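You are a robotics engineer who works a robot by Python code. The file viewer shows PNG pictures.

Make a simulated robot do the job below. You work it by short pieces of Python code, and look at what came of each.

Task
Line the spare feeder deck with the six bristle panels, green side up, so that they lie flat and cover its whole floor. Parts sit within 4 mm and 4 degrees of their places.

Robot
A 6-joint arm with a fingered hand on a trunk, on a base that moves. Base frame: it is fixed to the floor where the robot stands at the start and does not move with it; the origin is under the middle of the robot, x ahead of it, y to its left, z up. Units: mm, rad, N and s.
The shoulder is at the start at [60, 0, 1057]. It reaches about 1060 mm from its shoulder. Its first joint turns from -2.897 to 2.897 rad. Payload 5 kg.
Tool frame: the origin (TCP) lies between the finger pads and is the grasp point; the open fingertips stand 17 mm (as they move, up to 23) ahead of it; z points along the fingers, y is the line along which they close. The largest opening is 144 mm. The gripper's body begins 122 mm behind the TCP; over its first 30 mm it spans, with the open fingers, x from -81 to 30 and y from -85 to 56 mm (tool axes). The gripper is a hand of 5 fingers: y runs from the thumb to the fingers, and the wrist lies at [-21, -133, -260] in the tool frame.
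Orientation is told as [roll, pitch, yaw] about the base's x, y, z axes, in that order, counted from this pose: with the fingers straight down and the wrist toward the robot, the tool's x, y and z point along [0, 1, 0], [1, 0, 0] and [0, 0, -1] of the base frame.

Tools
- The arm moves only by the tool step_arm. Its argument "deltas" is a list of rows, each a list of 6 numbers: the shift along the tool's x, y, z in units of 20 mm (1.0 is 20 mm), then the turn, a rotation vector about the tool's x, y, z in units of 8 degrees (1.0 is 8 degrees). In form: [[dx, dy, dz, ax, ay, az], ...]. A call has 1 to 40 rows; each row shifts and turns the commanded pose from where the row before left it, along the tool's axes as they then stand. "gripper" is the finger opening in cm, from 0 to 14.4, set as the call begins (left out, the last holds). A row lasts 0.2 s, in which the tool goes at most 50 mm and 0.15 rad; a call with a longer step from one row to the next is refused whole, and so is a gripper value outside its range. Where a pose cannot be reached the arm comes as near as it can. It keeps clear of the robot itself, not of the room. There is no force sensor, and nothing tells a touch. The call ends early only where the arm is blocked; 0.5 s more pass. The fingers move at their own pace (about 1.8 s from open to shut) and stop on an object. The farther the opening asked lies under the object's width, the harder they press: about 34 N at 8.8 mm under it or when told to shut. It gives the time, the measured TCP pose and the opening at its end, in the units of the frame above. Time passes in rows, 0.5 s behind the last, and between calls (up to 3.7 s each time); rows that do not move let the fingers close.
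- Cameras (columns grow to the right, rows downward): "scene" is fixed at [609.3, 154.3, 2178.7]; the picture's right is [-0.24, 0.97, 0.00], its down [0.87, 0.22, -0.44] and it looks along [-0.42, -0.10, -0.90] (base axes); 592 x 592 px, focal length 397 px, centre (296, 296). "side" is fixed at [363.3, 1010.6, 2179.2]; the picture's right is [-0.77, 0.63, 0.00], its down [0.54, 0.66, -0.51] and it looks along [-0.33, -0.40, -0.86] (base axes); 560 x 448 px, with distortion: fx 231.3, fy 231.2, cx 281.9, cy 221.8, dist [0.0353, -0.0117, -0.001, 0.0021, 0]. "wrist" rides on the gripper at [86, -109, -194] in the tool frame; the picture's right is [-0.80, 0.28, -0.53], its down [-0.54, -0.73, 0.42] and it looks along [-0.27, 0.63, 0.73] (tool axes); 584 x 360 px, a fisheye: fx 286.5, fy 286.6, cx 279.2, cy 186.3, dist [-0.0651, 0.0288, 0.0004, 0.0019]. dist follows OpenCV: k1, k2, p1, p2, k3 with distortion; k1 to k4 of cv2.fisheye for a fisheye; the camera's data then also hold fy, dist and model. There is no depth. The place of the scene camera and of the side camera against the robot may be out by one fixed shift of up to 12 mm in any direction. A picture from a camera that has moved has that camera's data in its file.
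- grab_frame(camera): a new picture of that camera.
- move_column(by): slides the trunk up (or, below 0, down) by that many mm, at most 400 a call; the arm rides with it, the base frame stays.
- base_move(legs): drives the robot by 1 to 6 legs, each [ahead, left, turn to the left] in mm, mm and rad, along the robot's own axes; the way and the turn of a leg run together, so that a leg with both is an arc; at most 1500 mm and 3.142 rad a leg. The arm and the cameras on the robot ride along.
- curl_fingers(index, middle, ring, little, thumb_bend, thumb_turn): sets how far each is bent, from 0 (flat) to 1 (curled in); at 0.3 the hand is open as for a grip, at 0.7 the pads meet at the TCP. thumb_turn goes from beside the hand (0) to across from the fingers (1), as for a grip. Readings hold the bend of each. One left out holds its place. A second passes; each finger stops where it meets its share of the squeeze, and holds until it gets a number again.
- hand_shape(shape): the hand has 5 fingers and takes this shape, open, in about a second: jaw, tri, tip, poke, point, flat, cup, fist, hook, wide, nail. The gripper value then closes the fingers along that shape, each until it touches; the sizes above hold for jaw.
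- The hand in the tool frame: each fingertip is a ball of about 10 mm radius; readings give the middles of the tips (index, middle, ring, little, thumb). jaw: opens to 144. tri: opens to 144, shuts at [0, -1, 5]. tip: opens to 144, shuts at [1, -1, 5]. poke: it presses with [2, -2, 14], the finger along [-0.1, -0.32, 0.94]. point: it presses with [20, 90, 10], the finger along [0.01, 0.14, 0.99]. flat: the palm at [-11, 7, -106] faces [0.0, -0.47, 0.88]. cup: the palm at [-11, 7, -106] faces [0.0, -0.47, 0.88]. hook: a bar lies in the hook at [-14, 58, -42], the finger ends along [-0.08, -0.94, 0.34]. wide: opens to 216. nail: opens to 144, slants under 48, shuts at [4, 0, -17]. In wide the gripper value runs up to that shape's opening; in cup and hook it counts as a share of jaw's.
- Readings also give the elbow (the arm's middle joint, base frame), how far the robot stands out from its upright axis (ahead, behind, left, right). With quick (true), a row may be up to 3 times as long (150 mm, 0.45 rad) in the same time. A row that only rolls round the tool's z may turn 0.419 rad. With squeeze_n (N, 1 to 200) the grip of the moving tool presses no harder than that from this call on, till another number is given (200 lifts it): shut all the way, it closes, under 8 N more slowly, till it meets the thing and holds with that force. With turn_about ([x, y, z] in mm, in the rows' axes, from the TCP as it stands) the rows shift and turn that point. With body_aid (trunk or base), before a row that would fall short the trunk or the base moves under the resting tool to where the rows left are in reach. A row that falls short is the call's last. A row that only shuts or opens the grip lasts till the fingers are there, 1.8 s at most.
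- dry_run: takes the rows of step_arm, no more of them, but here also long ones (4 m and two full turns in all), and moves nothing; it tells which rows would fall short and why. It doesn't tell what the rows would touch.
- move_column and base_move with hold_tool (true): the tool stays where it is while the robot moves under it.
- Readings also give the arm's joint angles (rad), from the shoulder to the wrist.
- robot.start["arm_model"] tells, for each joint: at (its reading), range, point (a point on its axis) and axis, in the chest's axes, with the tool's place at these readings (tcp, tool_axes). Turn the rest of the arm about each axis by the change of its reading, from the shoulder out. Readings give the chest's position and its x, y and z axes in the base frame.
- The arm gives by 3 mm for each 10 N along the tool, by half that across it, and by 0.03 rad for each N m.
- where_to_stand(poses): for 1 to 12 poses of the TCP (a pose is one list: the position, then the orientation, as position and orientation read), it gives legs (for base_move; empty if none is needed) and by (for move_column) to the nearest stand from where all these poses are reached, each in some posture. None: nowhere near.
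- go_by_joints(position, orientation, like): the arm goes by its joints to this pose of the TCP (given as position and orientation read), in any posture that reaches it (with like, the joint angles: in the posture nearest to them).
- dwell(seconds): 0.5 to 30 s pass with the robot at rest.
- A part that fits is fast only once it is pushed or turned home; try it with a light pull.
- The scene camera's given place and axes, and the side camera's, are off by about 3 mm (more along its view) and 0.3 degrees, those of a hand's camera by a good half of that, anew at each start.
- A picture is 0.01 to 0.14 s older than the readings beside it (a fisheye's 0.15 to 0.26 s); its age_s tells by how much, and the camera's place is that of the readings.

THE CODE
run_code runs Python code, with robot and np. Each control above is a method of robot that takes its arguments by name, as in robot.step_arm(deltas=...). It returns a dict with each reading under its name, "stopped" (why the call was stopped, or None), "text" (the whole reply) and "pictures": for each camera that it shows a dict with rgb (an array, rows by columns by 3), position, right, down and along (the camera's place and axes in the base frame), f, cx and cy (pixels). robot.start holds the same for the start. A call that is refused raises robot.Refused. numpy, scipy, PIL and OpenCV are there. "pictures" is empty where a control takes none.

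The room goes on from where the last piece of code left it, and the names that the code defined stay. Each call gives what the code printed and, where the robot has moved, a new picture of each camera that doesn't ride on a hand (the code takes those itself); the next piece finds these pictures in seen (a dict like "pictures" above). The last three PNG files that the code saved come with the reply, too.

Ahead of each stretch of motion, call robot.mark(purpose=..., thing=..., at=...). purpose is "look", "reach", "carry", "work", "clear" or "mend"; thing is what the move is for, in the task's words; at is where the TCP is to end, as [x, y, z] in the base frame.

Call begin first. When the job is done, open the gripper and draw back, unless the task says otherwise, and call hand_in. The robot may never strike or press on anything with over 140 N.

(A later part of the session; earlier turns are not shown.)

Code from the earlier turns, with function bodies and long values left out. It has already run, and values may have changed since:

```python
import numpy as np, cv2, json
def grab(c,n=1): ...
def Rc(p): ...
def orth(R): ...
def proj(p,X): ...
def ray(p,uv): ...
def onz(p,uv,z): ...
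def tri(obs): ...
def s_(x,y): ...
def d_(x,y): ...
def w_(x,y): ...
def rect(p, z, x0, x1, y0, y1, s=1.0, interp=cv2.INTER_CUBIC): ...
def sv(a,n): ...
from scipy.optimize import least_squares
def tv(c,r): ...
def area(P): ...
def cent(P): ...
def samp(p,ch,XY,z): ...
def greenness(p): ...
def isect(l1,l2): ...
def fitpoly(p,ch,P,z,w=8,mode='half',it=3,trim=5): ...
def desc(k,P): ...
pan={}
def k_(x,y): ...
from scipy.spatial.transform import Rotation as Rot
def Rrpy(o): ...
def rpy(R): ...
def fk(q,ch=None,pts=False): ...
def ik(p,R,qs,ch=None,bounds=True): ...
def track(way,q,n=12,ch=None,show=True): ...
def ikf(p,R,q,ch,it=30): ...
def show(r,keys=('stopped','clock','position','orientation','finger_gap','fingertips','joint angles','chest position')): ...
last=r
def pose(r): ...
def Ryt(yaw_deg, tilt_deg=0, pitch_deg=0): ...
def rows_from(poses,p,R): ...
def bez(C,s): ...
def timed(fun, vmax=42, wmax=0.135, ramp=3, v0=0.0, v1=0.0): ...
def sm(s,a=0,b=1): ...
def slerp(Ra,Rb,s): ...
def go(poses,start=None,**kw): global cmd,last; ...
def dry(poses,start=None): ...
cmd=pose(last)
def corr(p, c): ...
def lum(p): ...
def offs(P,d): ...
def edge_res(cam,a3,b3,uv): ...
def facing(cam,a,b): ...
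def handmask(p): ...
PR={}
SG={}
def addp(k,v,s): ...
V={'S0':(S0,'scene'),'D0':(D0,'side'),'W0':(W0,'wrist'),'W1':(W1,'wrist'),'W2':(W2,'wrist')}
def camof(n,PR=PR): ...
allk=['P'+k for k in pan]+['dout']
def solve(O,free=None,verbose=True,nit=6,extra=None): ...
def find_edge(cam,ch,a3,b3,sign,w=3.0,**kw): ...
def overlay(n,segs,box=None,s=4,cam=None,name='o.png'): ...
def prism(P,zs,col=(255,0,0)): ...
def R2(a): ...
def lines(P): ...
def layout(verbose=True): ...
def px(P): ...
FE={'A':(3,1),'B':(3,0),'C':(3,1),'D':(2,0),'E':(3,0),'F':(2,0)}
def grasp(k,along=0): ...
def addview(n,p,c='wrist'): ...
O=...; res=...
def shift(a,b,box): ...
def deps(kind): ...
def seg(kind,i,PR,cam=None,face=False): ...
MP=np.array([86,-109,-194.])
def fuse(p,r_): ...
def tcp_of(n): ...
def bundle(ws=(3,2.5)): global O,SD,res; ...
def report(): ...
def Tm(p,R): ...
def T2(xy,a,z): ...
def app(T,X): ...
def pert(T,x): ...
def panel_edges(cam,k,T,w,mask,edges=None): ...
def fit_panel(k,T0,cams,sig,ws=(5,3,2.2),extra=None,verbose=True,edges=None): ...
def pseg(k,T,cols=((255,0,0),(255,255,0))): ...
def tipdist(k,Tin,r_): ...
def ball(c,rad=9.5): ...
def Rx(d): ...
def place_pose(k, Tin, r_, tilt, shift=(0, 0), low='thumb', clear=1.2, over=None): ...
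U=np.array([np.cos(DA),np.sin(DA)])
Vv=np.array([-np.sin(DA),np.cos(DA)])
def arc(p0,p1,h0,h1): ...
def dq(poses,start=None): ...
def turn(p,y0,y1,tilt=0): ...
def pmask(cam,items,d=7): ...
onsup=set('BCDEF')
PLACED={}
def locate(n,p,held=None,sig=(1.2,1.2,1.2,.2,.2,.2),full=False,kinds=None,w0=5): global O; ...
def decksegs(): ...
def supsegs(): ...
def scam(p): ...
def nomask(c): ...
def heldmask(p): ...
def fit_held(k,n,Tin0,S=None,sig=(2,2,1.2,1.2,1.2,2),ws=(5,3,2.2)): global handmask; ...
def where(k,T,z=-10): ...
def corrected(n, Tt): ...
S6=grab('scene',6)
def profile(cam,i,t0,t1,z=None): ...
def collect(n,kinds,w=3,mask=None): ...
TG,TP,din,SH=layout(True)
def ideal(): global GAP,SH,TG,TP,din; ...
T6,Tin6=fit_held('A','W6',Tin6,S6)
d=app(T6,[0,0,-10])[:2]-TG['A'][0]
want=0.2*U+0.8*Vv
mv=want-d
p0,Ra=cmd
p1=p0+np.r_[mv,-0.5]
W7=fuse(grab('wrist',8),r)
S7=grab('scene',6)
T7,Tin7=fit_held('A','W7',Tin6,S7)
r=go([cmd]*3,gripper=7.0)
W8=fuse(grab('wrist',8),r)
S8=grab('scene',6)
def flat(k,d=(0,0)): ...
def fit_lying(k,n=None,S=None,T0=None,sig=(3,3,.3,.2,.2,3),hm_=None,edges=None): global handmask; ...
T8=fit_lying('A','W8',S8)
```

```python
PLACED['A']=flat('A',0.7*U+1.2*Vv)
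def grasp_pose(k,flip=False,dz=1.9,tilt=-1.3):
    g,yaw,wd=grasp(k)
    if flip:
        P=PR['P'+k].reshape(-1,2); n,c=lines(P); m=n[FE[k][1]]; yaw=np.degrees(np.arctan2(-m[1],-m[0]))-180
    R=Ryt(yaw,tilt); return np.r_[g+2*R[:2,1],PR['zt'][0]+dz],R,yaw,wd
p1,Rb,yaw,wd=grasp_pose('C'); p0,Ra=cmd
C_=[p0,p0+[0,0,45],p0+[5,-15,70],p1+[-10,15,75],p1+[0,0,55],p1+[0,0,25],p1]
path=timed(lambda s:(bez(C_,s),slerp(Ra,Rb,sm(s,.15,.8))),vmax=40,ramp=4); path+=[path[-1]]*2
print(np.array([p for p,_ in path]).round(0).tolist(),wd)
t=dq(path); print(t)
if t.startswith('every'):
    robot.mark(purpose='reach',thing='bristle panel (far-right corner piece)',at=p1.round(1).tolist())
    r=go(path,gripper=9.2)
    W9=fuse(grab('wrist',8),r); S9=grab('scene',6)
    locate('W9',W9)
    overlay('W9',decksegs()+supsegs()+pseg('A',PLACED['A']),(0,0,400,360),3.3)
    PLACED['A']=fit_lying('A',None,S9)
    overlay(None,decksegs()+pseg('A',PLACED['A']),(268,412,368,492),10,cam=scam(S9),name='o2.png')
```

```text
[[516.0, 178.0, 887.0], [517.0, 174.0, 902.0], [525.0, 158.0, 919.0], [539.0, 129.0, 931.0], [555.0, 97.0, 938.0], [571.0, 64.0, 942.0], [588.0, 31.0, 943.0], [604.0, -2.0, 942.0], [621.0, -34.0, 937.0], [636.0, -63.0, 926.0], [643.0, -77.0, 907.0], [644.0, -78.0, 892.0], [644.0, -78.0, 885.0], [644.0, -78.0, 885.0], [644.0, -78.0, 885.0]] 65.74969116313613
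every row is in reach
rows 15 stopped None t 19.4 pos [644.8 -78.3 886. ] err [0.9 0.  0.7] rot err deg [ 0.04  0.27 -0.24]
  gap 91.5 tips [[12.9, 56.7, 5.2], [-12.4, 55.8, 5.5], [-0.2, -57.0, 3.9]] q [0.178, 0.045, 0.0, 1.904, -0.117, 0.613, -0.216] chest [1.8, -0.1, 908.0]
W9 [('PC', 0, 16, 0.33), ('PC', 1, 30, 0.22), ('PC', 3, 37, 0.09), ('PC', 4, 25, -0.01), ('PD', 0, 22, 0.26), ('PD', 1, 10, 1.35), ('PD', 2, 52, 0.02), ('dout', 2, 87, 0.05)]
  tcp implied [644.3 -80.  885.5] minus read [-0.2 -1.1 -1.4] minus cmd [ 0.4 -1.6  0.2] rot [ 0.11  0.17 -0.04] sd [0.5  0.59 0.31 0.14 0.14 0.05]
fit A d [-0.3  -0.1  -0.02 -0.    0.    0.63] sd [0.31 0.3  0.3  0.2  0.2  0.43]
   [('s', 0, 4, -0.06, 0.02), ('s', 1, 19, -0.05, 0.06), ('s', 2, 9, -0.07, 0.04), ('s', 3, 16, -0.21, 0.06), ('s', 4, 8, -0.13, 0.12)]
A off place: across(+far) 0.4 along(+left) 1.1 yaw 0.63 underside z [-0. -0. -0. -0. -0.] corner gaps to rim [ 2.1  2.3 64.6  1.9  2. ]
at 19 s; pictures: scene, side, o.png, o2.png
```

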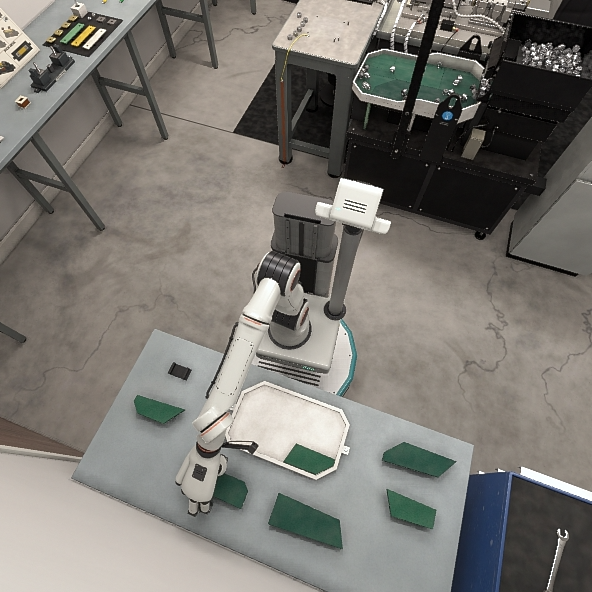

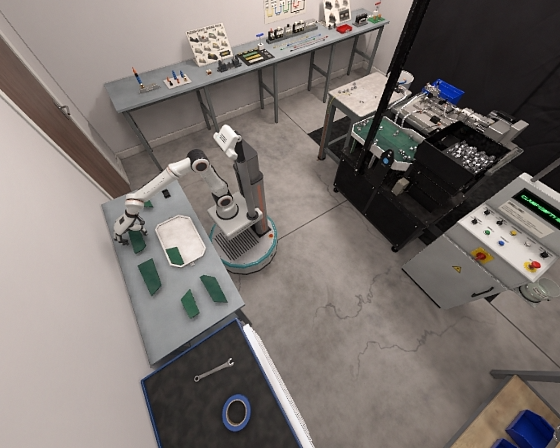

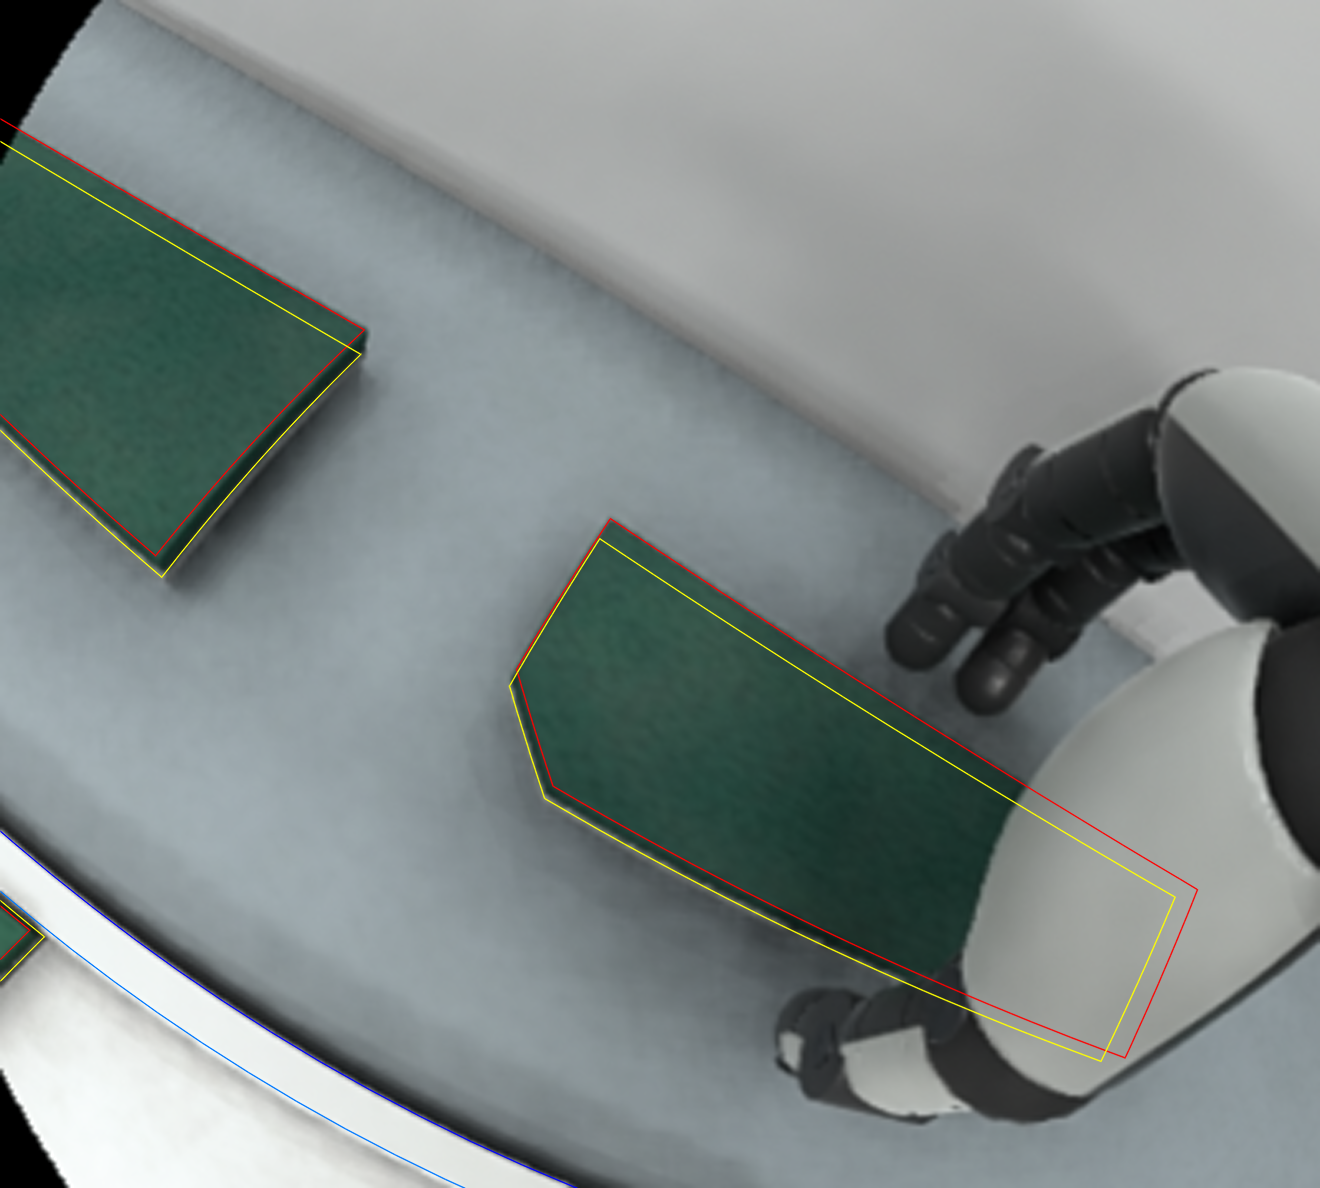

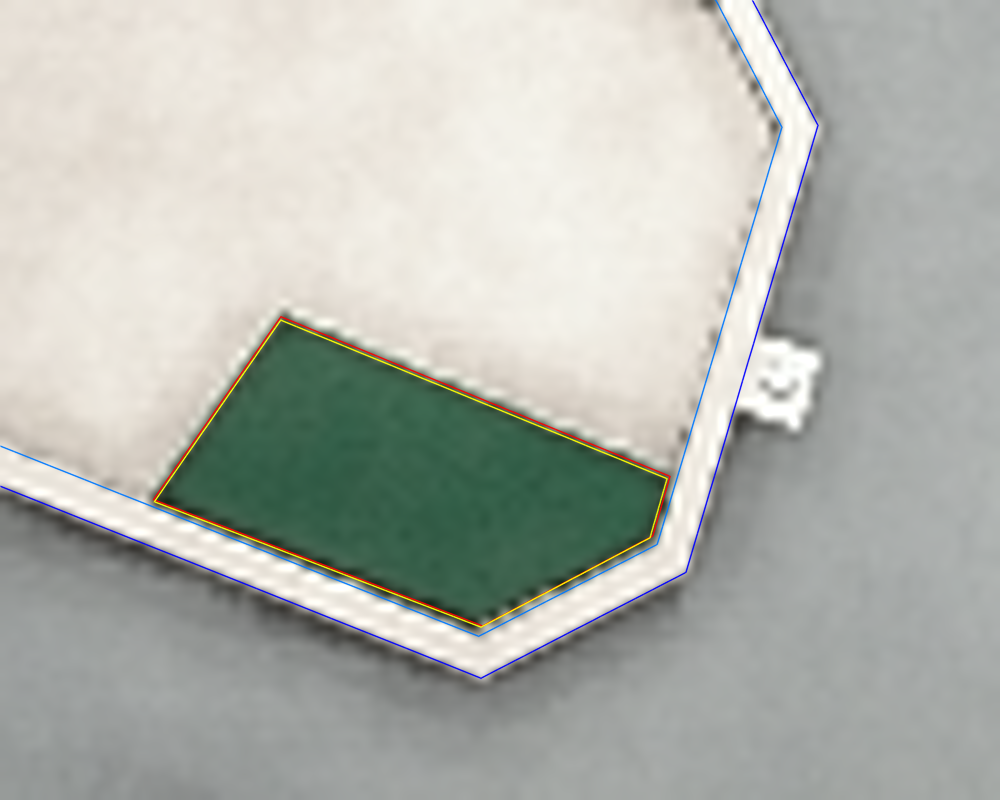

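```python
def home(k): return T2(cent(PR['P'+k].reshape(-1,2)),0,PR['zt'][0])
def grip(k,n,wd,thing):
    robot.mark(purpose='reach',thing=thing,at=cmd[0].round(1).tolist())
    r=go([cmd]*3,gripper=round((wd-11)/10,2),squeeze_n=12)
    Wn=fuse(grab('wrist',8),r); Sn=grab('scene',6); onsup.discard(k)
    Ti0=np.linalg.inv(Tm(*Wn['tcp']))@home(k)
    locate(n,Wn,(k,Ti0),sig=(.8,.8,.8,.12,.12,.12))
    Ti0=np.linalg.inv(Tm(*tcp_of(n)))@home(k)
    T,Ti=fit_held(k,n,Ti0,Sn,sig=(3,3,1,1,.7,2))
    overlay(n,pseg(k,T),(110,130,340,345),5); return T,Ti
TC,TinC=grip('C','W10',wd,'bristle panel (far-right corner piece)')
```

```text
rows 3 stopped None t 22.0 pos [644.4 -78.5 885.7] err [ 0.5 -0.2  0.4] rot err deg [ 0.04  0.27 -0.24]
  gap 60.6 tips [[12.7, 39.7, 6.4], [-12.0, 38.9, 6.3], [-0.4, -43.7, 4.6]] q [0.176, 0.045, 0.0, 1.904, -0.12, 0.613, -0.213] chest [1.7, -0.1, 908.1]
W10 [('PD', 0, 24, 0.4), ('PD', 1, 21, -0.02), ('PD', 2, 53, 0.01), ('dout', 2, 88, 0.01)]
  tcp implied [644.4 -78.7 886.3] minus read [ 0.1 -0.  -0.6] minus cmd [ 0.6 -0.3  0.9] rot [ 0.04  0.02 -0.05] sd [0.47 0.44 0.35 0.1  0.1  0.08]
fit C d [-0.66  1.47  0.84  0.01 -0.54  0.15] sd [0.37 0.12 0.78 0.46 0.62 0.28]
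   [('w', 0, 16, 0.12, 0.13), ('w', 1, 34, -0.04, 0.18), ('w', 3, 59, 0.05, 0.27), ('w', 4, 25, -0.01, 0.06), ('s', 0, 10, -0.05, 0.04), ('s', 1, 9, 0.0, 0.05), ('s', 3, 14, -0.02, 0.09), ('s', 4, 7, -0.25, 0.05)]
  in hand [ 1.6 -2.6  2. ] [-0.53  0.09 -0.15] [(10.47, -4.1), (9.48, -3.96), (7.34, -2.98)]
at 22 s; pictures: scene, side, o.png
```

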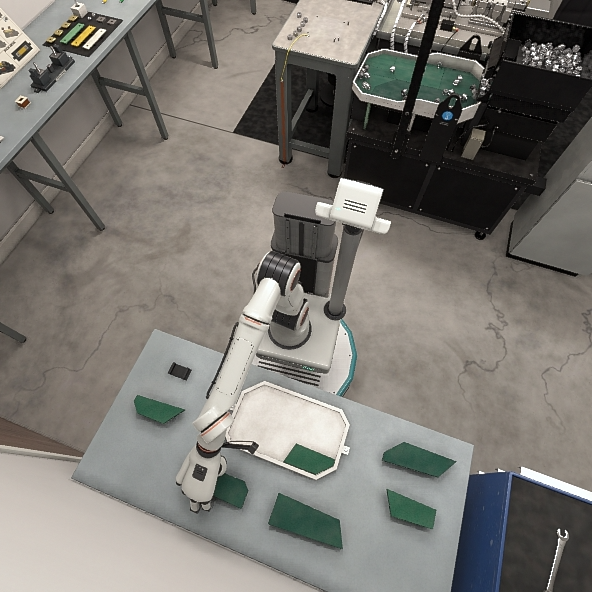

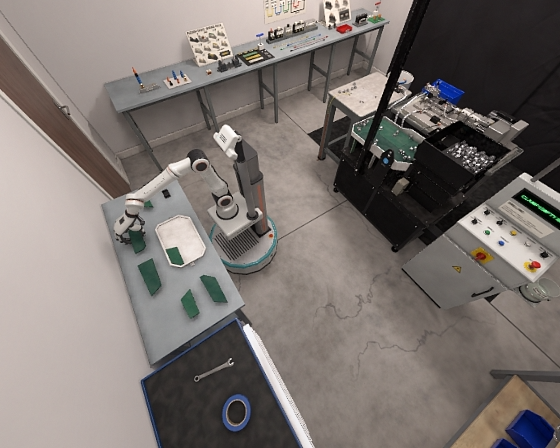

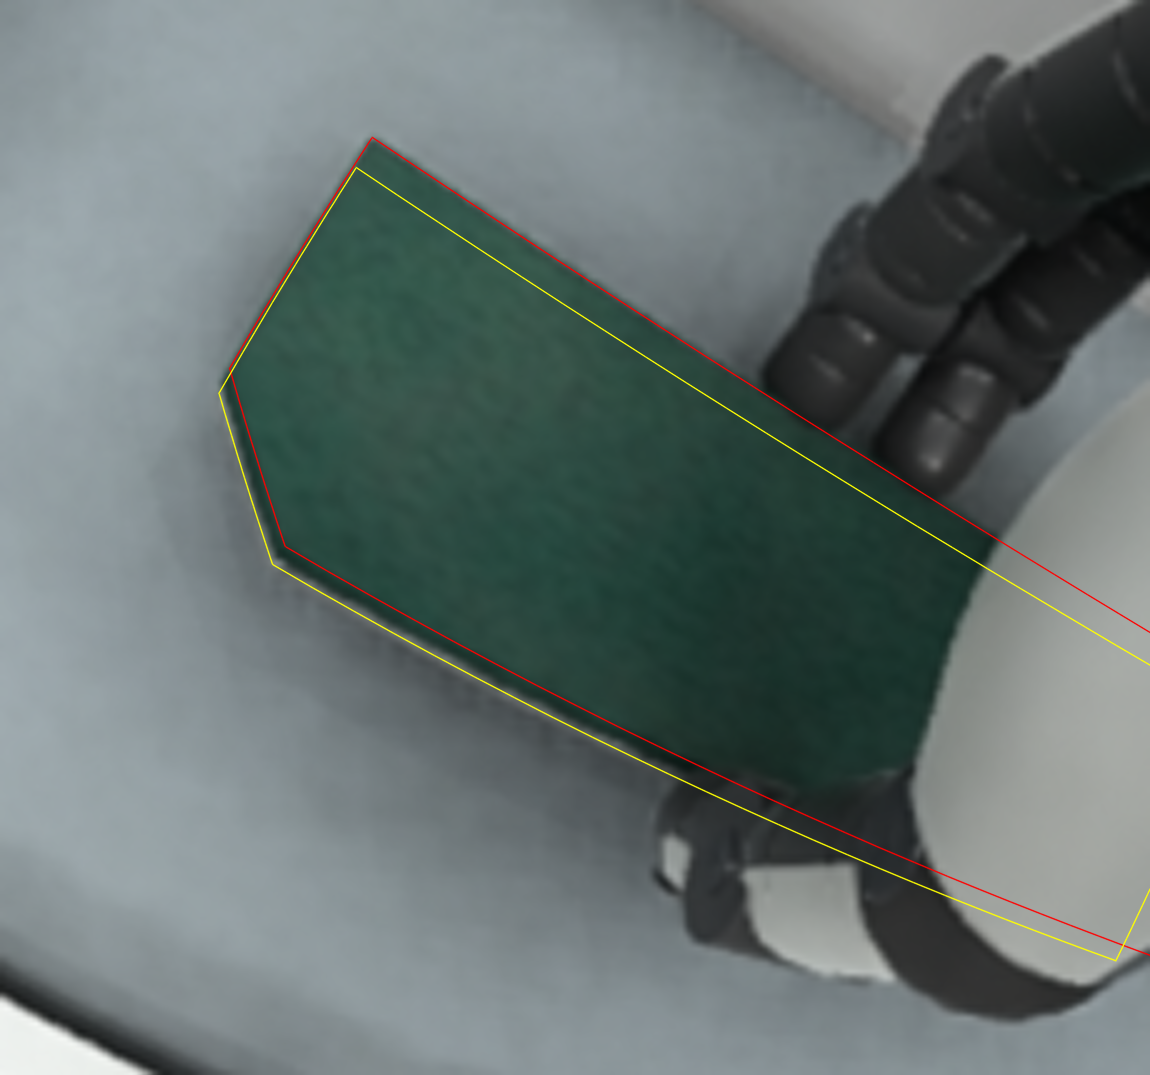

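```python
def yaw_of(R): return np.degrees(np.arctan2(R[1,1],R[0,1]))
def turnfun(Ra,Rb,dyaw):
    # yaw by dyaw (deg, unwrapped hint) about the vertical while the lean blends
    ya=yaw_of(Ra); yb=yaw_of(Rb); d=(yb-ya-dyaw+180)%360-180+dyaw
    Z=lambda a:Rot.from_rotvec([0,0,np.radians(a)]).as_matrix()
    La=Z(-ya)@Ra; Lb=Z(-yb)@Rb
    return lambda s,l:Z(ya+d*s)@slerp(La,Lb,l)
def lin(s,a,b,e=.15):
    # linear with eased ends
    s=float(np.clip((s-a)/(b-a),0,1)); v=1/(1-e)
    return v*s*s/(2*e) if s<e else (1-v*(1-s)**2/(2*e) if s>1-e else v*(s-e/2))
def check(path):
    P=np.array([p for p,_ in path]); W=np.array([p+R@[-21,-133,-260] for p,R in path]); Cc=np.array([p+R@MP for p,R in path])
    wall=lambda X:(738+(X[:,1]+520)*0.11)-X[:,0]
    print('rows',len(path),'wall dist wrist %.0f cam %.0f'%(wall(W).min(),wall(Cc).min())); print([(int(p[0]),int(p[1]),int(p[2]),int(yaw_of(R))) for p,R in path]); t=dq(path); print(t); return t.startswith('every')
Tt,Tp=place_pose('C',TinC,last,5.6,0.7*U+0*Vv,over=(0,0,8.2),clear=1.0)
p0,Ra=cmd; p1=Tt[:3,3]+[0,0,14]; Rb=Tt[:3,:3]; tf=turnfun(Ra,Rb,-180)
def carry_path(p0,p1,tf,h,via=None,a=.08,b=.94,**kw):
    xy=[p0[:2]]+([np.array(v,float) for v in via] if via else [])+[p1[:2]]
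    def fun(s):
        u=lin(s,a*.6,b+.03,.25); z=h+(p0[2]-h)*(1-np.sin(np.pi/2*min(1,s/.17)))+(p1[2]-h)*(1-np.sin(np.pi/2*min(1,(1-s)/.17)))
        return np.r_[bez(xy,u),z],tf(lin(s,a,b),sm(s,.5,.95))
    return timed(fun,**{**dict(vmax=40,wmax=.146,ramp=3),**kw})
path=carry_path(p0,p1,tf,928); path+=[path[-1]]*2
if check(path):
    robot.mark(purpose='carry',thing='bristle panel (far-right corner piece)',at=Tt[:3,3].round(1).tolist())
    r=go(path)
    W11=fuse(grab('wrist',8),r); S11=grab('scene',6)
    locate('W11',W11,('C',TinC),sig=(2,2,2,.25,.25,.25),w0=7); T11,TinC2=fit_held('C','W11',TinC); where('C',T11)
    overlay('W11',decksegs()+supsegs()+pseg('C',T11),(0,0,400,360),3.3)
    overlay(None,decksegs()+pseg('C',T11)+pseg('A',PLACED['A']),(208,372,368,492),7,cam=scam(S11),name='o2.png')
```

```text
tip clearances [1.  1.2 1. ] underside above floor [10.8 12.6 12.   5.9  6. ] tcp [489.7  17.2 881.5] [-1.000e-01  5.100e+00  1.715e+02]
rows 28 wall dist wrist 185 cam 122
[(643, -78, 894, -8), (643, -77, 916, -8), (637, -74, 927, -15), (631, -70, 928, -23), (626, -67, 928, -31), (619, -63, 928, -39), (611, -58, 928, -48), (604, -53, 928, -56), (597, -49, 928, -64), (589, -44, 928, -72), (582, -40, 928, -80), (575, -35, 928, -88), (567, -31, 928, -97), (560, -26, 928, -105), (552, -21, 928, -113), (545, -17, 928, -121), (538, -12, 928, -129), (530, -8, 928, -138), (523, -3, 928, -146), (515, 0, 928, -154), (509, 5, 928, -162), (503, 8, 928, -170), (497, 12, 927, -178), (492, 15, 922, 173), (489, 17, 904, 171), (489, 17, 895, 171), (489, 17, 895, 171), (489, 17, 895, 171)]
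every row is in reach
rows 28 stopped None t 27.9 pos [489.   18.4 894.2] err [-0.7  1.2 -1.3] rot err deg [-0.11  0.38 -0.23]
  gap 60.6 tips [[12.7, 39.7, 6.4], [-13.1, 39.5, 5.8], [1.1, -44.1, 4.4]] q [-0.04, 0.279, 0.0, 1.562, -0.77, 2.349, 2.459] chest [0.9, 0.7, 907.2]
W11 [('PB', 0, 11, 0.01), ('PB', 4, 5, 0.2), ('dout', 0, 55, -0.07), ('dout', 1, 22, 0.25), ('dout', 2, 35, -0.11), ('dout', 6, 24, -0.01), ('dout', 7, 29, 0.13)]
  tcp implied [485.8  18.3 893.8] minus read [-2.2  0.5 -1.4] minus cmd [-3.9  1.1 -1.7] rot [-0.07 -0.11 -0.  ] sd [0.62 0.86 0.41 0.16 0.11 0.11]
fit C d [-0.45  0.22 -0.21  0.17 -0.56 -0.78] sd [0.49 0.13 1.04 0.57 0.81 0.31]
   [('w', 0, 16, 0.37, 0.22), ('w', 1, 35, -0.15, 0.09), ('w', 3, 49, 0.05, 0.28), ('w', 4, 25, -0.05, 0.1)]
  in hand [ 1.8 -3.1  2.2] [-0.53  0.25  0.78] [(10.76, -4.33), (10.71, -3.57), (7.25, -2.2)]
C off place: across(+far) -3.0 along(+left) 0.4 yaw -0.91 underside z [23.4 24.9 23.1 17.6 19.3] corner gaps to rim [ 3.3  6.1  4.7 66.7  4. ]
at 28 s; pictures: scene, side, o.png, o2.png
```

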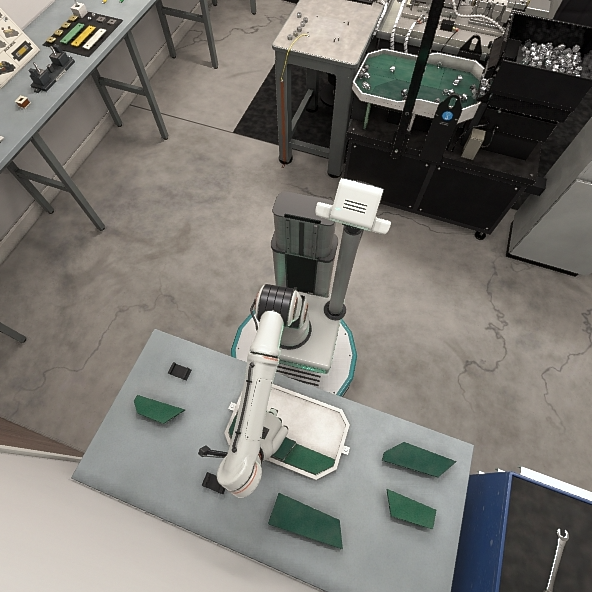

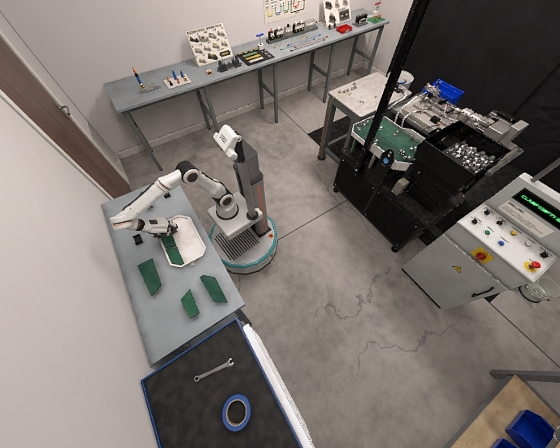

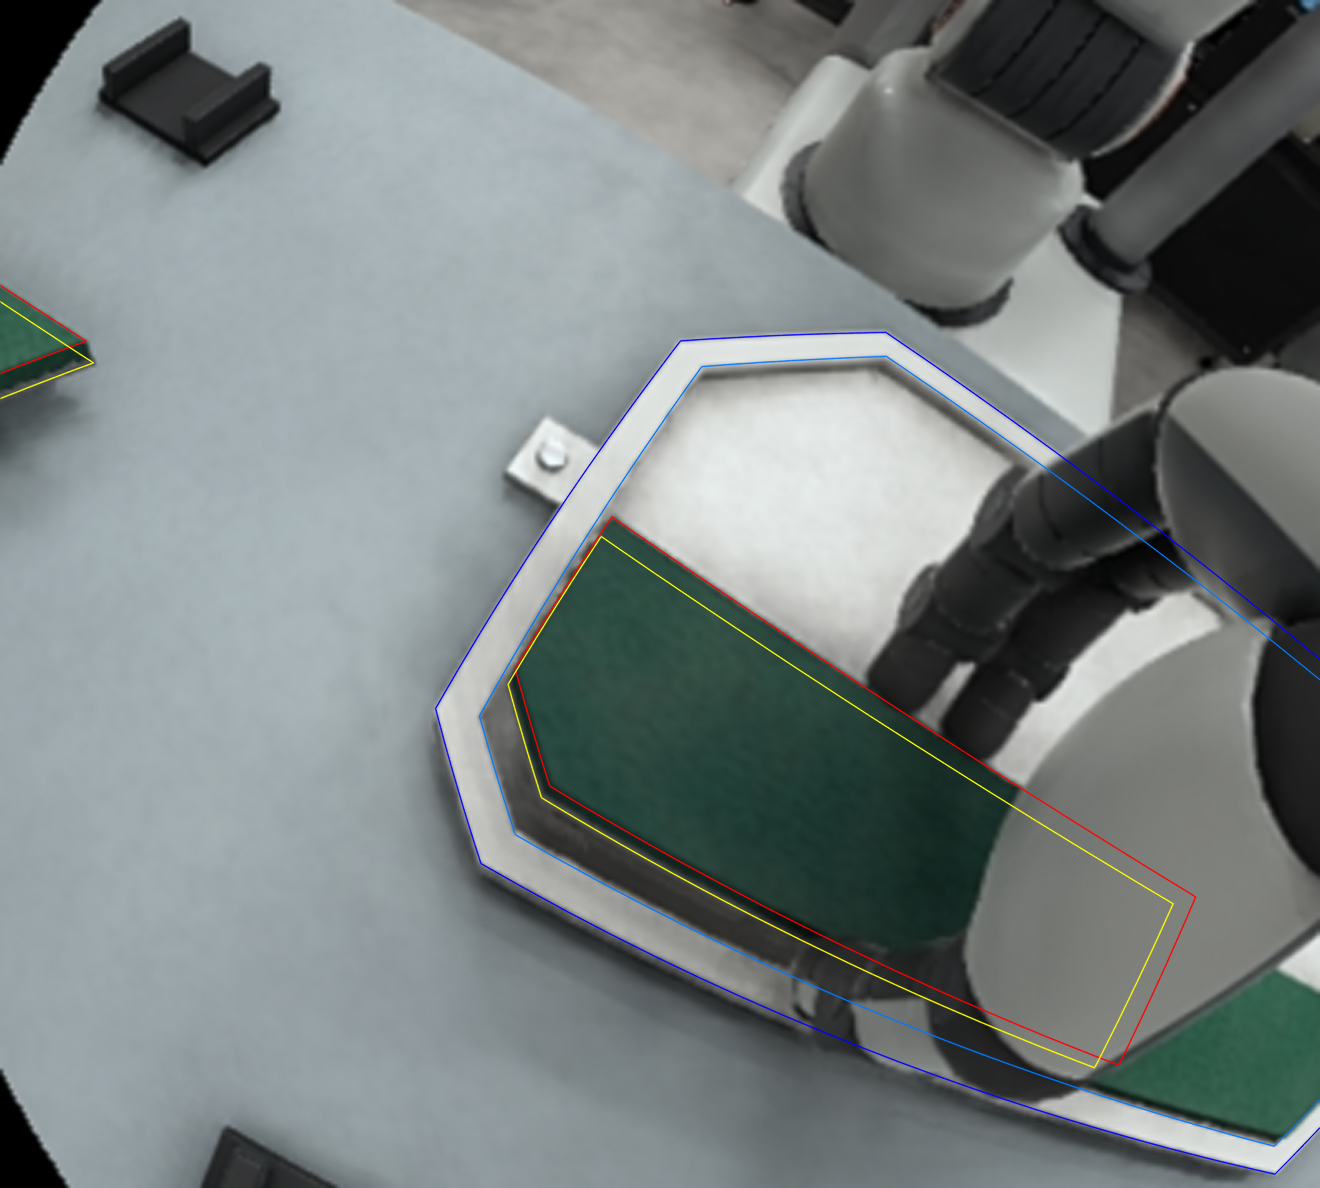

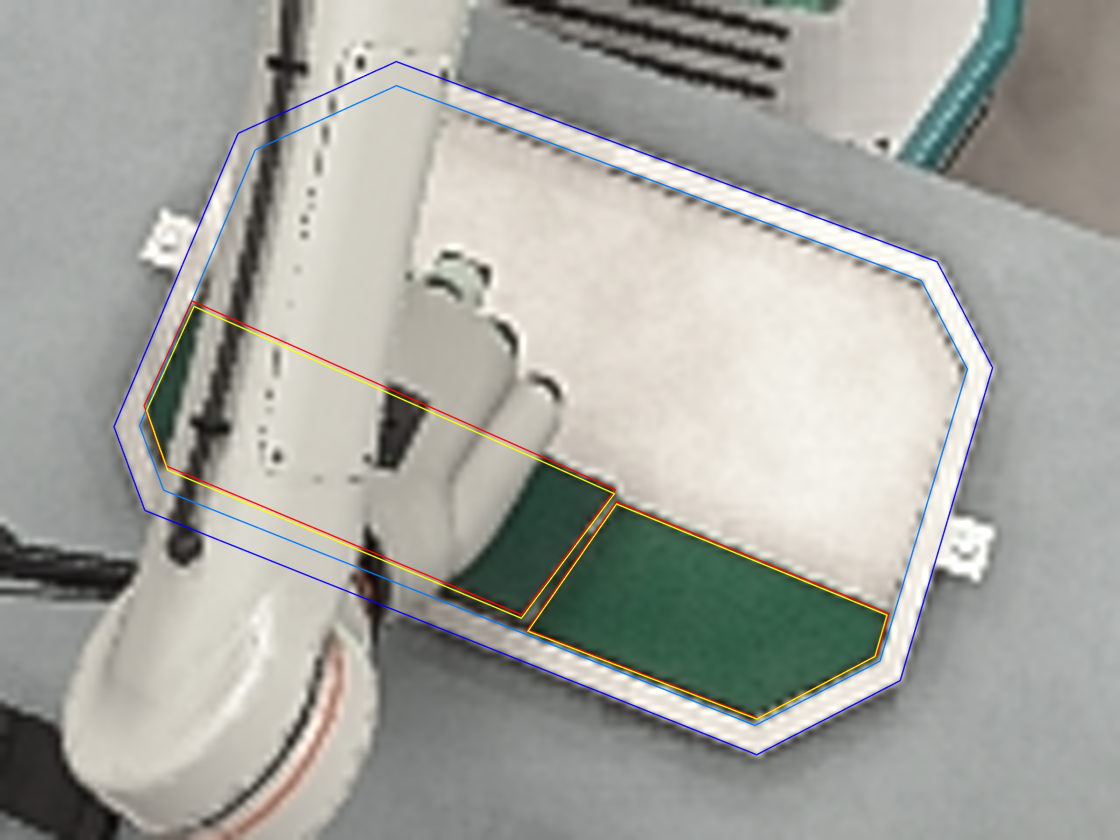

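```python
SG['vW7'][1][:]=[2.5,2.5,2.5,.2,.2,.2]
for n in ('W8','W9','W10','W11'): SG['v'+n][1][:]=[.9,.9,.9,.13,.13,.13]
def remap(verbose=True):
    global TG,TP,din,SH
    bundle((2.5,2.2))
    if verbose: report()
    TG,TP,din,SH=layout(False); ideal()
remap()
PLACED['A']=fit_lying('A',None,S9,T0=flat('A'))
locate('W11',W11,('C',TinC2),sig=(1.5,1.5,1.5,.2,.2,.2),w0=4); T11,TinC3=fit_held('C','W11',TinC2,S11); where('C',T11)
T11b,_=fit_held('C','W11',TinC2); where('C',T11b)
overlay(None,decksegs()+pseg('C',T11)+pseg('A',PLACED['A']),(258,420,338,480),14,cam=scam(S11),name='o2.png')
```

```text
D0 324 0.06; S0 598 0.05; W0 314 0.07; W1 146 0.07; W10 185 0.07; W11 180 0.09; W2 354 0.08; W3 247 0.06; W4 172 0.05; W5 258 0.05; W6 291 0.07; W7 286 0.06; W8 294 0.06; W9 282 0.05; 
scene [ 2.28 -4.58 -1.81  0.13  0.24  0.03] [3.7  4.36 2.53 0.19 0.15 0.09]
side [ 5.02 -1.3  -3.01  0.    0.07  0.15] [4.5  4.86 4.61 0.17 0.17 0.15]
wrist [ 0.73 -1.68  3.02  0.1  -0.04  0.08] [1.04 0.87 1.35 0.07 0.08 0.07]
zt [883.51] [1.81]
tg [4.6] [0.5]
zr [869.2] [1.79]
rw [10.6] [0.05]
hr [8.2] [0.05]
tw [6.97] [0.32]
W0 tcp [ 101.7 -464.5 1091.6] implied-read [ 0.3 -0.2  0.3] [-0.01 -0.06 -0.05]
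W1 tcp [ 102.2 -464.3  942.6] implied-read [-0.2  0.2  0.2] [-0.01 -0.03  0.02]
W2 tcp [ 352.8 -315.1  923.2] implied-read [-0.7  0.4 -1.5] [0.19 0.25 0.06]
W3 tcp [ 346.9 -311.5  885.8] implied-read [ 0.1 -0.1  2.9] [ 0.02 -0.09 -0.12]
W4 tcp [ 345.7 -311.2  883.5] implied-read [ 0.8  0.1 -0.1] [-0.01 -0.05  0.06]
W5 tcp [515.1 177.  899.8] implied-read [ 0.4 -0.3 -0.4] [-0.05  0.    0.01]
W6 tcp [514.8 176.1 881.6] implied-read [-0.3  0.1  1.7] [-0.26 -0.1   0.15]
W7 tcp [515.7 178.7 881.5] implied-read [-0.8 -2.3  0.3] [0.   0.07 0.02]
W8 tcp [515.8 179.  881.8] implied-read [-0.  -0.2 -0.2] [-0.01  0.02 -0.03]
W9 tcp [644.5 -78.8 886.9] implied-read [-0.2  0.1 -0.6] [ 0.04  0.03 -0.02]
W10 tcp [644.3 -78.7 886.9] implied-read [ 0.1 -0.  -0. ] [ 0.03 -0.01 -0.04]
W11 tcp [488.   17.8 895.3] implied-read [ 0.1 -0.1 -0.8] [-0.05 -0.09  0.01]
gaps [2.63 2.13] rms 0.15
fit A d [-0.04  0.83 -0.02 -0.01  0.    0.83] sd [0.32 0.33 0.3  0.2  0.2  0.44]
   [('s', 0, 4, -0.11, 0.01), ('s', 1, 19, -0.03, 0.07), ('s', 2, 9, -0.09, 0.04), ('s', 3, 16, -0.24, 0.07), ('s', 4, 8, -0.07, 0.13)]
A off place: across(+far) -0.1 along(+left) 0.8 yaw 0.83 underside z [-0. -0. -0. -0. -0.] corner gaps to rim [ 2.   2.2 64.6  1.7  2.2]
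W11 [('PB', 0, 11, 0.01), ('PB', 4, 5, 0.15), ('dout', 0, 55, -0.05), ('dout', 1, 22, 0.15), ('dout', 2, 32, -0.08), ('dout', 6, 24, -0.01), ('dout', 7, 29, 0.05)]
  tcp implied [488.   17.6 894.4] minus read [ 0.1 -0.1 -0.8] minus cmd [-1.7  0.5 -1.1] rot [-0.03 -0.09  0.05] sd [0.56 0.7  0.36 0.13 0.1  0.09]
fit C d [ 1.16 -0.4  -0.29 -0.22  0.53 -0.3 ] sd [0.32 0.12 0.83 0.51 0.67 0.22]
   [('w', 0, 16, 0.33, 0.24), ('w', 1, 35, -0.21, 0.1), ('w', 3, 48, 0.02, 0.27), ('w', 4, 25, -0.03, 0.12), ('s', 0, 6, 0.05, 0.14), ('s', 1, 4, -0.2, 0.06), ('s', 3, 5, -0.09, 0.08), ('s', 4, 6, -0.24, 0.2)]
  in hand [ 1.5 -1.9  2.5] [ 0.5  -0.29  0.29] [(9.38, -3.63), (9.46, -3.0), (8.28, -2.28)]
C off place: across(+far) -3.2 along(+left) 0.8 yaw -1.02 underside z [23.  24.7 23.9 18.  18.4] corner gaps to rim [ 3.2  6.2  4.3 66.4  4.1]
fit C d [ 1.39 -0.44 -0.59 -0.14  0.39 -0.16] sd [0.54 0.13 1.21 0.55 0.87 0.31]
   [('w', 0, 16, 0.33, 0.23), ('w', 1, 35, -0.17, 0.09), ('w', 3, 49, 0.02, 0.28), ('w', 4, 25, -0.04, 0.09)]
  in hand [ 1.5 -1.6  2.8] [ 0.37 -0.19  0.15] [(9.16, -3.44), (9.19, -2.77), (8.52, -1.89)]
C off place: across(+far) -3.4 along(+left) 0.8 yaw -0.88 underside z [22.8 24.4 23.3 17.5 18.4] corner gaps to rim [ 3.2  6.3  4.8 66.9  4. ]
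at 28 s; pictures: o2.png
```

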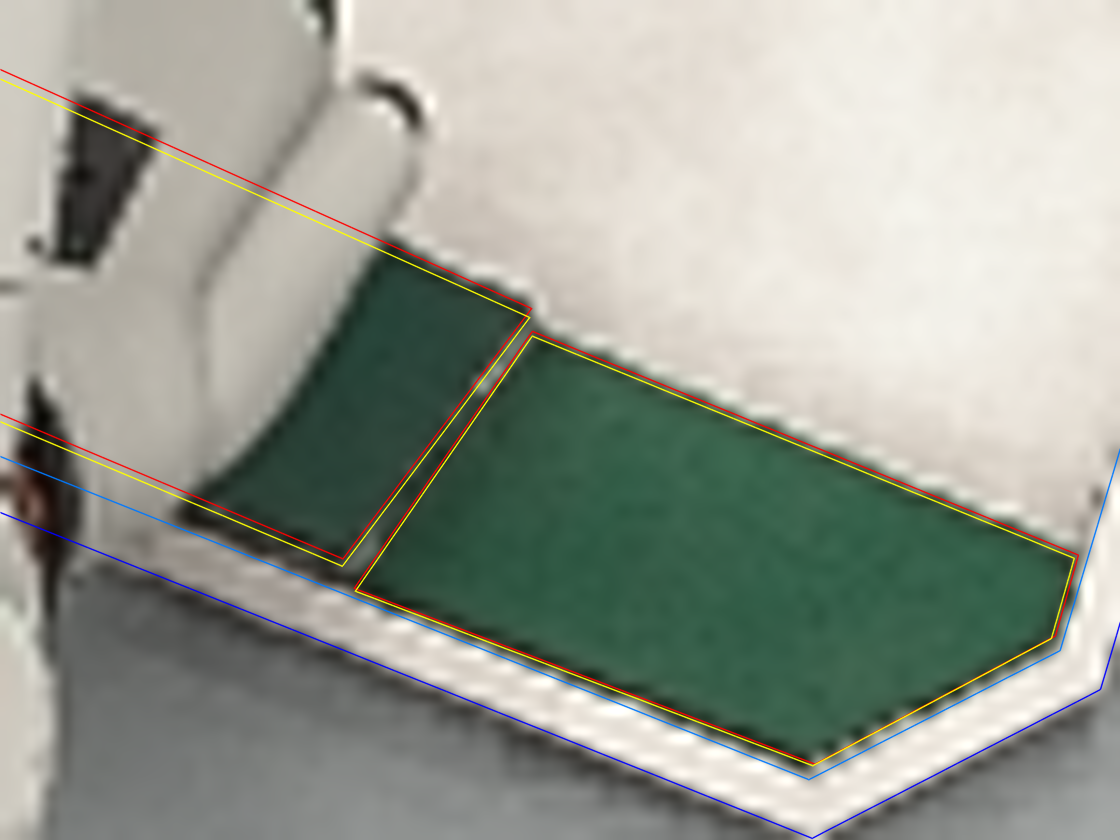

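```python
def seamgaps(k,T):
    B=app(T,np.c_[SH[k],np.full(len(SH[k]),-10)])[:,:2]; out={}
    for k2,T2_ in PLACED.items():
        if k2==k: continue
        Q=app(T2_,np.c_[SH[k2],np.zeros(len(SH[k2]))])[:,:2]
        n,c=lines(Q); g1=(B@n.T-c).min(0).max(); n,c=lines(B); g2=(Q@n.T-c).min(0).max(); g=max(g1,g2)
        if g<12: out[k2]=round(float(g),1)
    print('   least gaps to neighbours',out)
def lower(k,n,Ti,tilt,shift,over,thing,clear=1.0):
    Tt,Tp=place_pose(k,Ti,last,tilt,shift,over=over,clear=clear); where(k,Tp); seamgaps(k,Tp)
    p1,Rb=corrected(n,Tt); p0,Ra=cmd; print('move',(p1-p0).round(1),np.degrees(Rot.from_matrix(Rb@Ra.T).as_rotvec()).round(2))
    path=[(p0+(p1-p0)*[a,a,b],slerp(Ra,Rb,a)) for a,b in ((.6,.3),(1,.72),(1,1),(1,1),(1,1))]
    robot.mark(purpose='carry',thing=thing,at=p1.round(1).tolist()); return go(path)
def look_held(k,n,Ti,r,scene=True):
    Wn=fuse(grab('wrist',8),r); Sn=grab('scene',6); Wn['S']=Sn
    locate(n,Wn,(k,Ti),sig=(1,1,1,.15,.15,.15)); T,Ti=fit_held(k,n,Ti,Sn if scene else None); where(k,T); seamgaps(k,T); return T,Ti
nmC='bristle panel (far-right corner piece)'
r=lower('C','W11',TinC3,5.6,0.9*U-0.1*Vv,(0,0,8.2),nmC)
T12,TinC4=look_held('C','W12',TinC3,r)
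overlay('W12',decksegs()+pseg('C',T12),(110,130,340,345),5)
```

```text
tip clearances [1.  1.6 1.3] underside above floor [10.1 12.  11.7  5.5  5.3] tcp [491.9  16.2 881.8] [-1.000e-01  5.100e+00  1.725e+02]
C off place: across(+far) 0.9 along(+left) -0.1 yaw 0.04 underside z [10.1 12.  11.7  5.5  5.3] corner gaps to rim [ 2.   1.9  1.9 64.3  2.5]
   least gaps to neighbours {'A': 2.5}
move [  3.9  -1.4 -12.7] [ 0.13 -0.33  1.07]
rows 5 stopped None t 29.2 pos [494.4  17.1 881.8] err [ 0.8  1.4 -1. ] rot err deg [-0.19  0.29 -0.14]
  gap 60.6 tips [[12.7, 39.7, 6.4], [-13.1, 39.5, 5.8], [0.4, -44.3, 4.0]] q [-0.04, 0.295, 0.0, 1.569, -0.745, 2.3, 2.471] chest [0.9, 0.6, 907.2]
W12 [('PB', 0, 13, 0.02), ('PB', 4, 8, 0.13), ('dout', 0, 56, -0.03), ('dout', 1, 23, 0.27), ('dout', 2, 24, -0.1), ('dout', 6, 25, 0.01), ('dout', 7, 29, 0.01)]
  tcp implied [493.6  17.2 882.8] minus read [-0.3  0.6  0.1] minus cmd [ 0.   1.5 -0. ] rot [-0.03 -0.03  0.09] sd [0.43 0.5  0.31 0.1  0.08 0.07]
fit C d [ 0.02 -0.12 -0.02 -0.09 -0.13  0.47] sd [0.3  0.11 0.74 0.46 0.61 0.21]
   [('w', 0, 9, -0.12, 0.14), ('w', 1, 34, 0.12, 0.39), ('w', 3, 50, 0.0, 0.21), ('w', 4, 26, 0.01, 0.1), ('s', 0, 7, -0.04, 0.12), ('s', 1, 3, -0.31, 0.05), ('s', 3, 5, -0.03, 0.05), ('s', 4, 6, -0.04, 0.12)]
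  in hand [ 1.4 -1.8  2.5] [-0.14 -0.07 -0.47] [(9.43, -3.69), (9.3, -3.1), (8.54, -1.75)]
C off place: across(+far) 2.5 along(+left) 1.2 yaw 0.54 underside z [11.1 12.9 12.6  6.5  6.3] corner gaps to rim [ 1.3 -0.4  1.1 63.7  3.5]
   least gaps to neighbours {'A': 1.3}
at 29 s; pictures: scene, side, o.png
```

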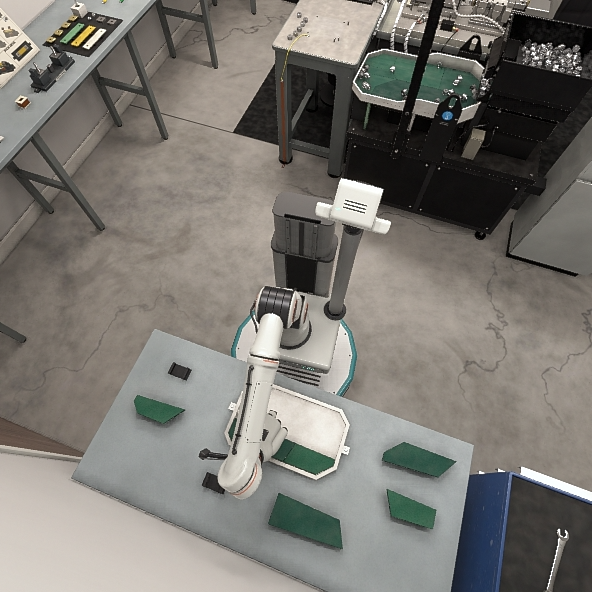

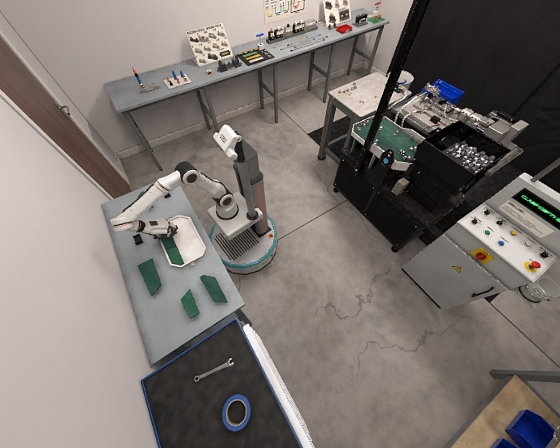

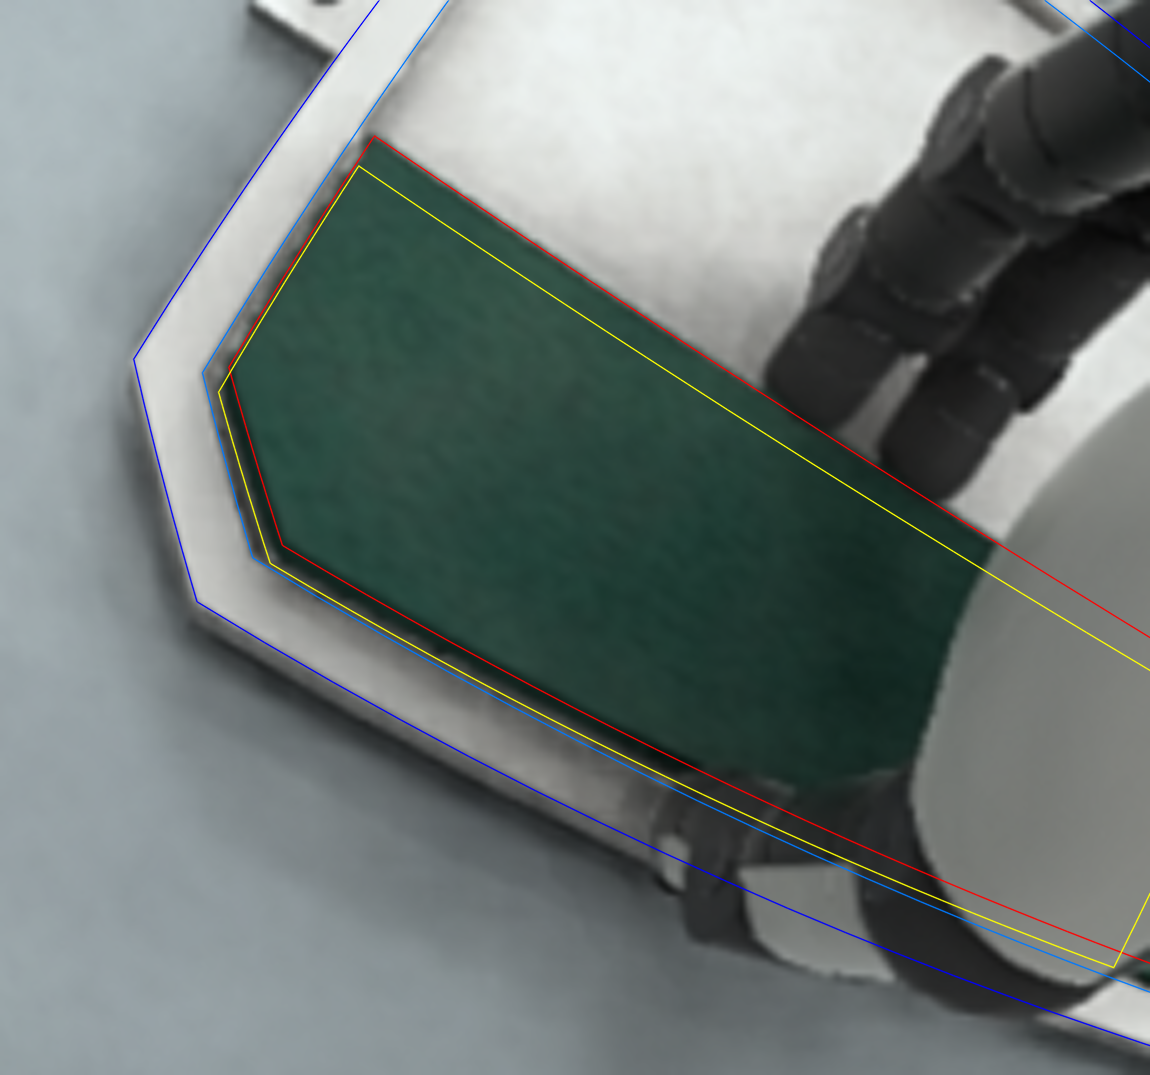

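```python
def trim(k,T,want,thing,dz=0,gain=1.0,wyaw=0):
    d=app(T,[0,0,-10])[:2]-TG[k][0]; mv=(want-d)*gain; a=(np.arctan2(T[1,0],T[0,0])-TG[k][1]+np.pi)%(2*np.pi)-np.pi-np.radians(wyaw)
    p0,Ra=cmd; p1=p0+np.r_[mv,dz]; Rb=Rot.from_rotvec([0,0,-a*gain]).as_matrix()@Ra; print('trim',mv.round(1),np.degrees(-a).round(2))
    robot.mark(purpose='carry',thing=thing,at=p1.round(1).tolist()); return go([(p1,Rb)]*4)
r=trim('C',T12,0.7*U-0.1*Vv,nmC,dz=-0.7,wyaw=0.15)
T13,TinC5=look_held('C','W13',TinC4,r)
```

```text
trim [-1.9 -1.1] -0.39
rows 4 stopped None t 30.2 pos [491.6  15.2 880.8] err [-0.1  0.6 -1.3] rot err deg [-0.26  0.18 -0.27]
  gap 60.8 tips [[12.0, 39.6, 5.2], [-11.9, 40.5, 6.4], [-1.1, -43.1, 4.2]] q [-0.037, 0.288, 0.0, 1.58, -0.738, 2.293, 2.482] chest [0.9, 0.7, 907.2]
W13 [('PB', 0, 12, -0.01), ('PB', 4, 5, -0.01), ('dout', 0, 57, -0.02), ('dout', 1, 23, 0.26), ('dout', 2, 21, -0.16), ('dout', 6, 24, 0.04), ('dout', 7, 29, -0.08)]
  tcp implied [491.1  16.2 881.8] minus read [-0.1  1.   0.3] minus cmd [-0.6  1.5 -0.3] rot [0.02 0.01 0.06] sd [0.45 0.5  0.31 0.1  0.08 0.07]
fit C d [ -2.15  -0.56  -4.16   0.17 -16.06   1.82] sd [0.44 0.14 2.76 0.88 8.05 0.31]
   [('w', 0, 16, 1.47, 0.1), ('w', 1, 33, 0.11, 0.52), ('w', 3, 48, 0.08, 0.26), ('w', 4, 29, -0.14, 0.38), ('s', 0, 3, -0.49, 0.13), ('s', 1, 4, -0.59, 0.1), ('s', 3, 5, 0.09, 0.03), ('s', 4, 6, -0.16, 0.13)]
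  in hand [ 0.6 -3.9  6.6] [-15.88   2.41  -1.81] [(10.45, -10.79), (10.45, -11.1), (3.18, 12.9)]
C off place: across(+far) -0.3 along(+left) 0.3 yaw 1.59 underside z [ 5.5  1.3 -4.5  6.2 14.5] corner gaps to rim [ 1.3  0.9  6.3 68.6  2.1]
   least gaps to neighbours {'A': 3.7}
at 30 s; pictures: scene, side
```

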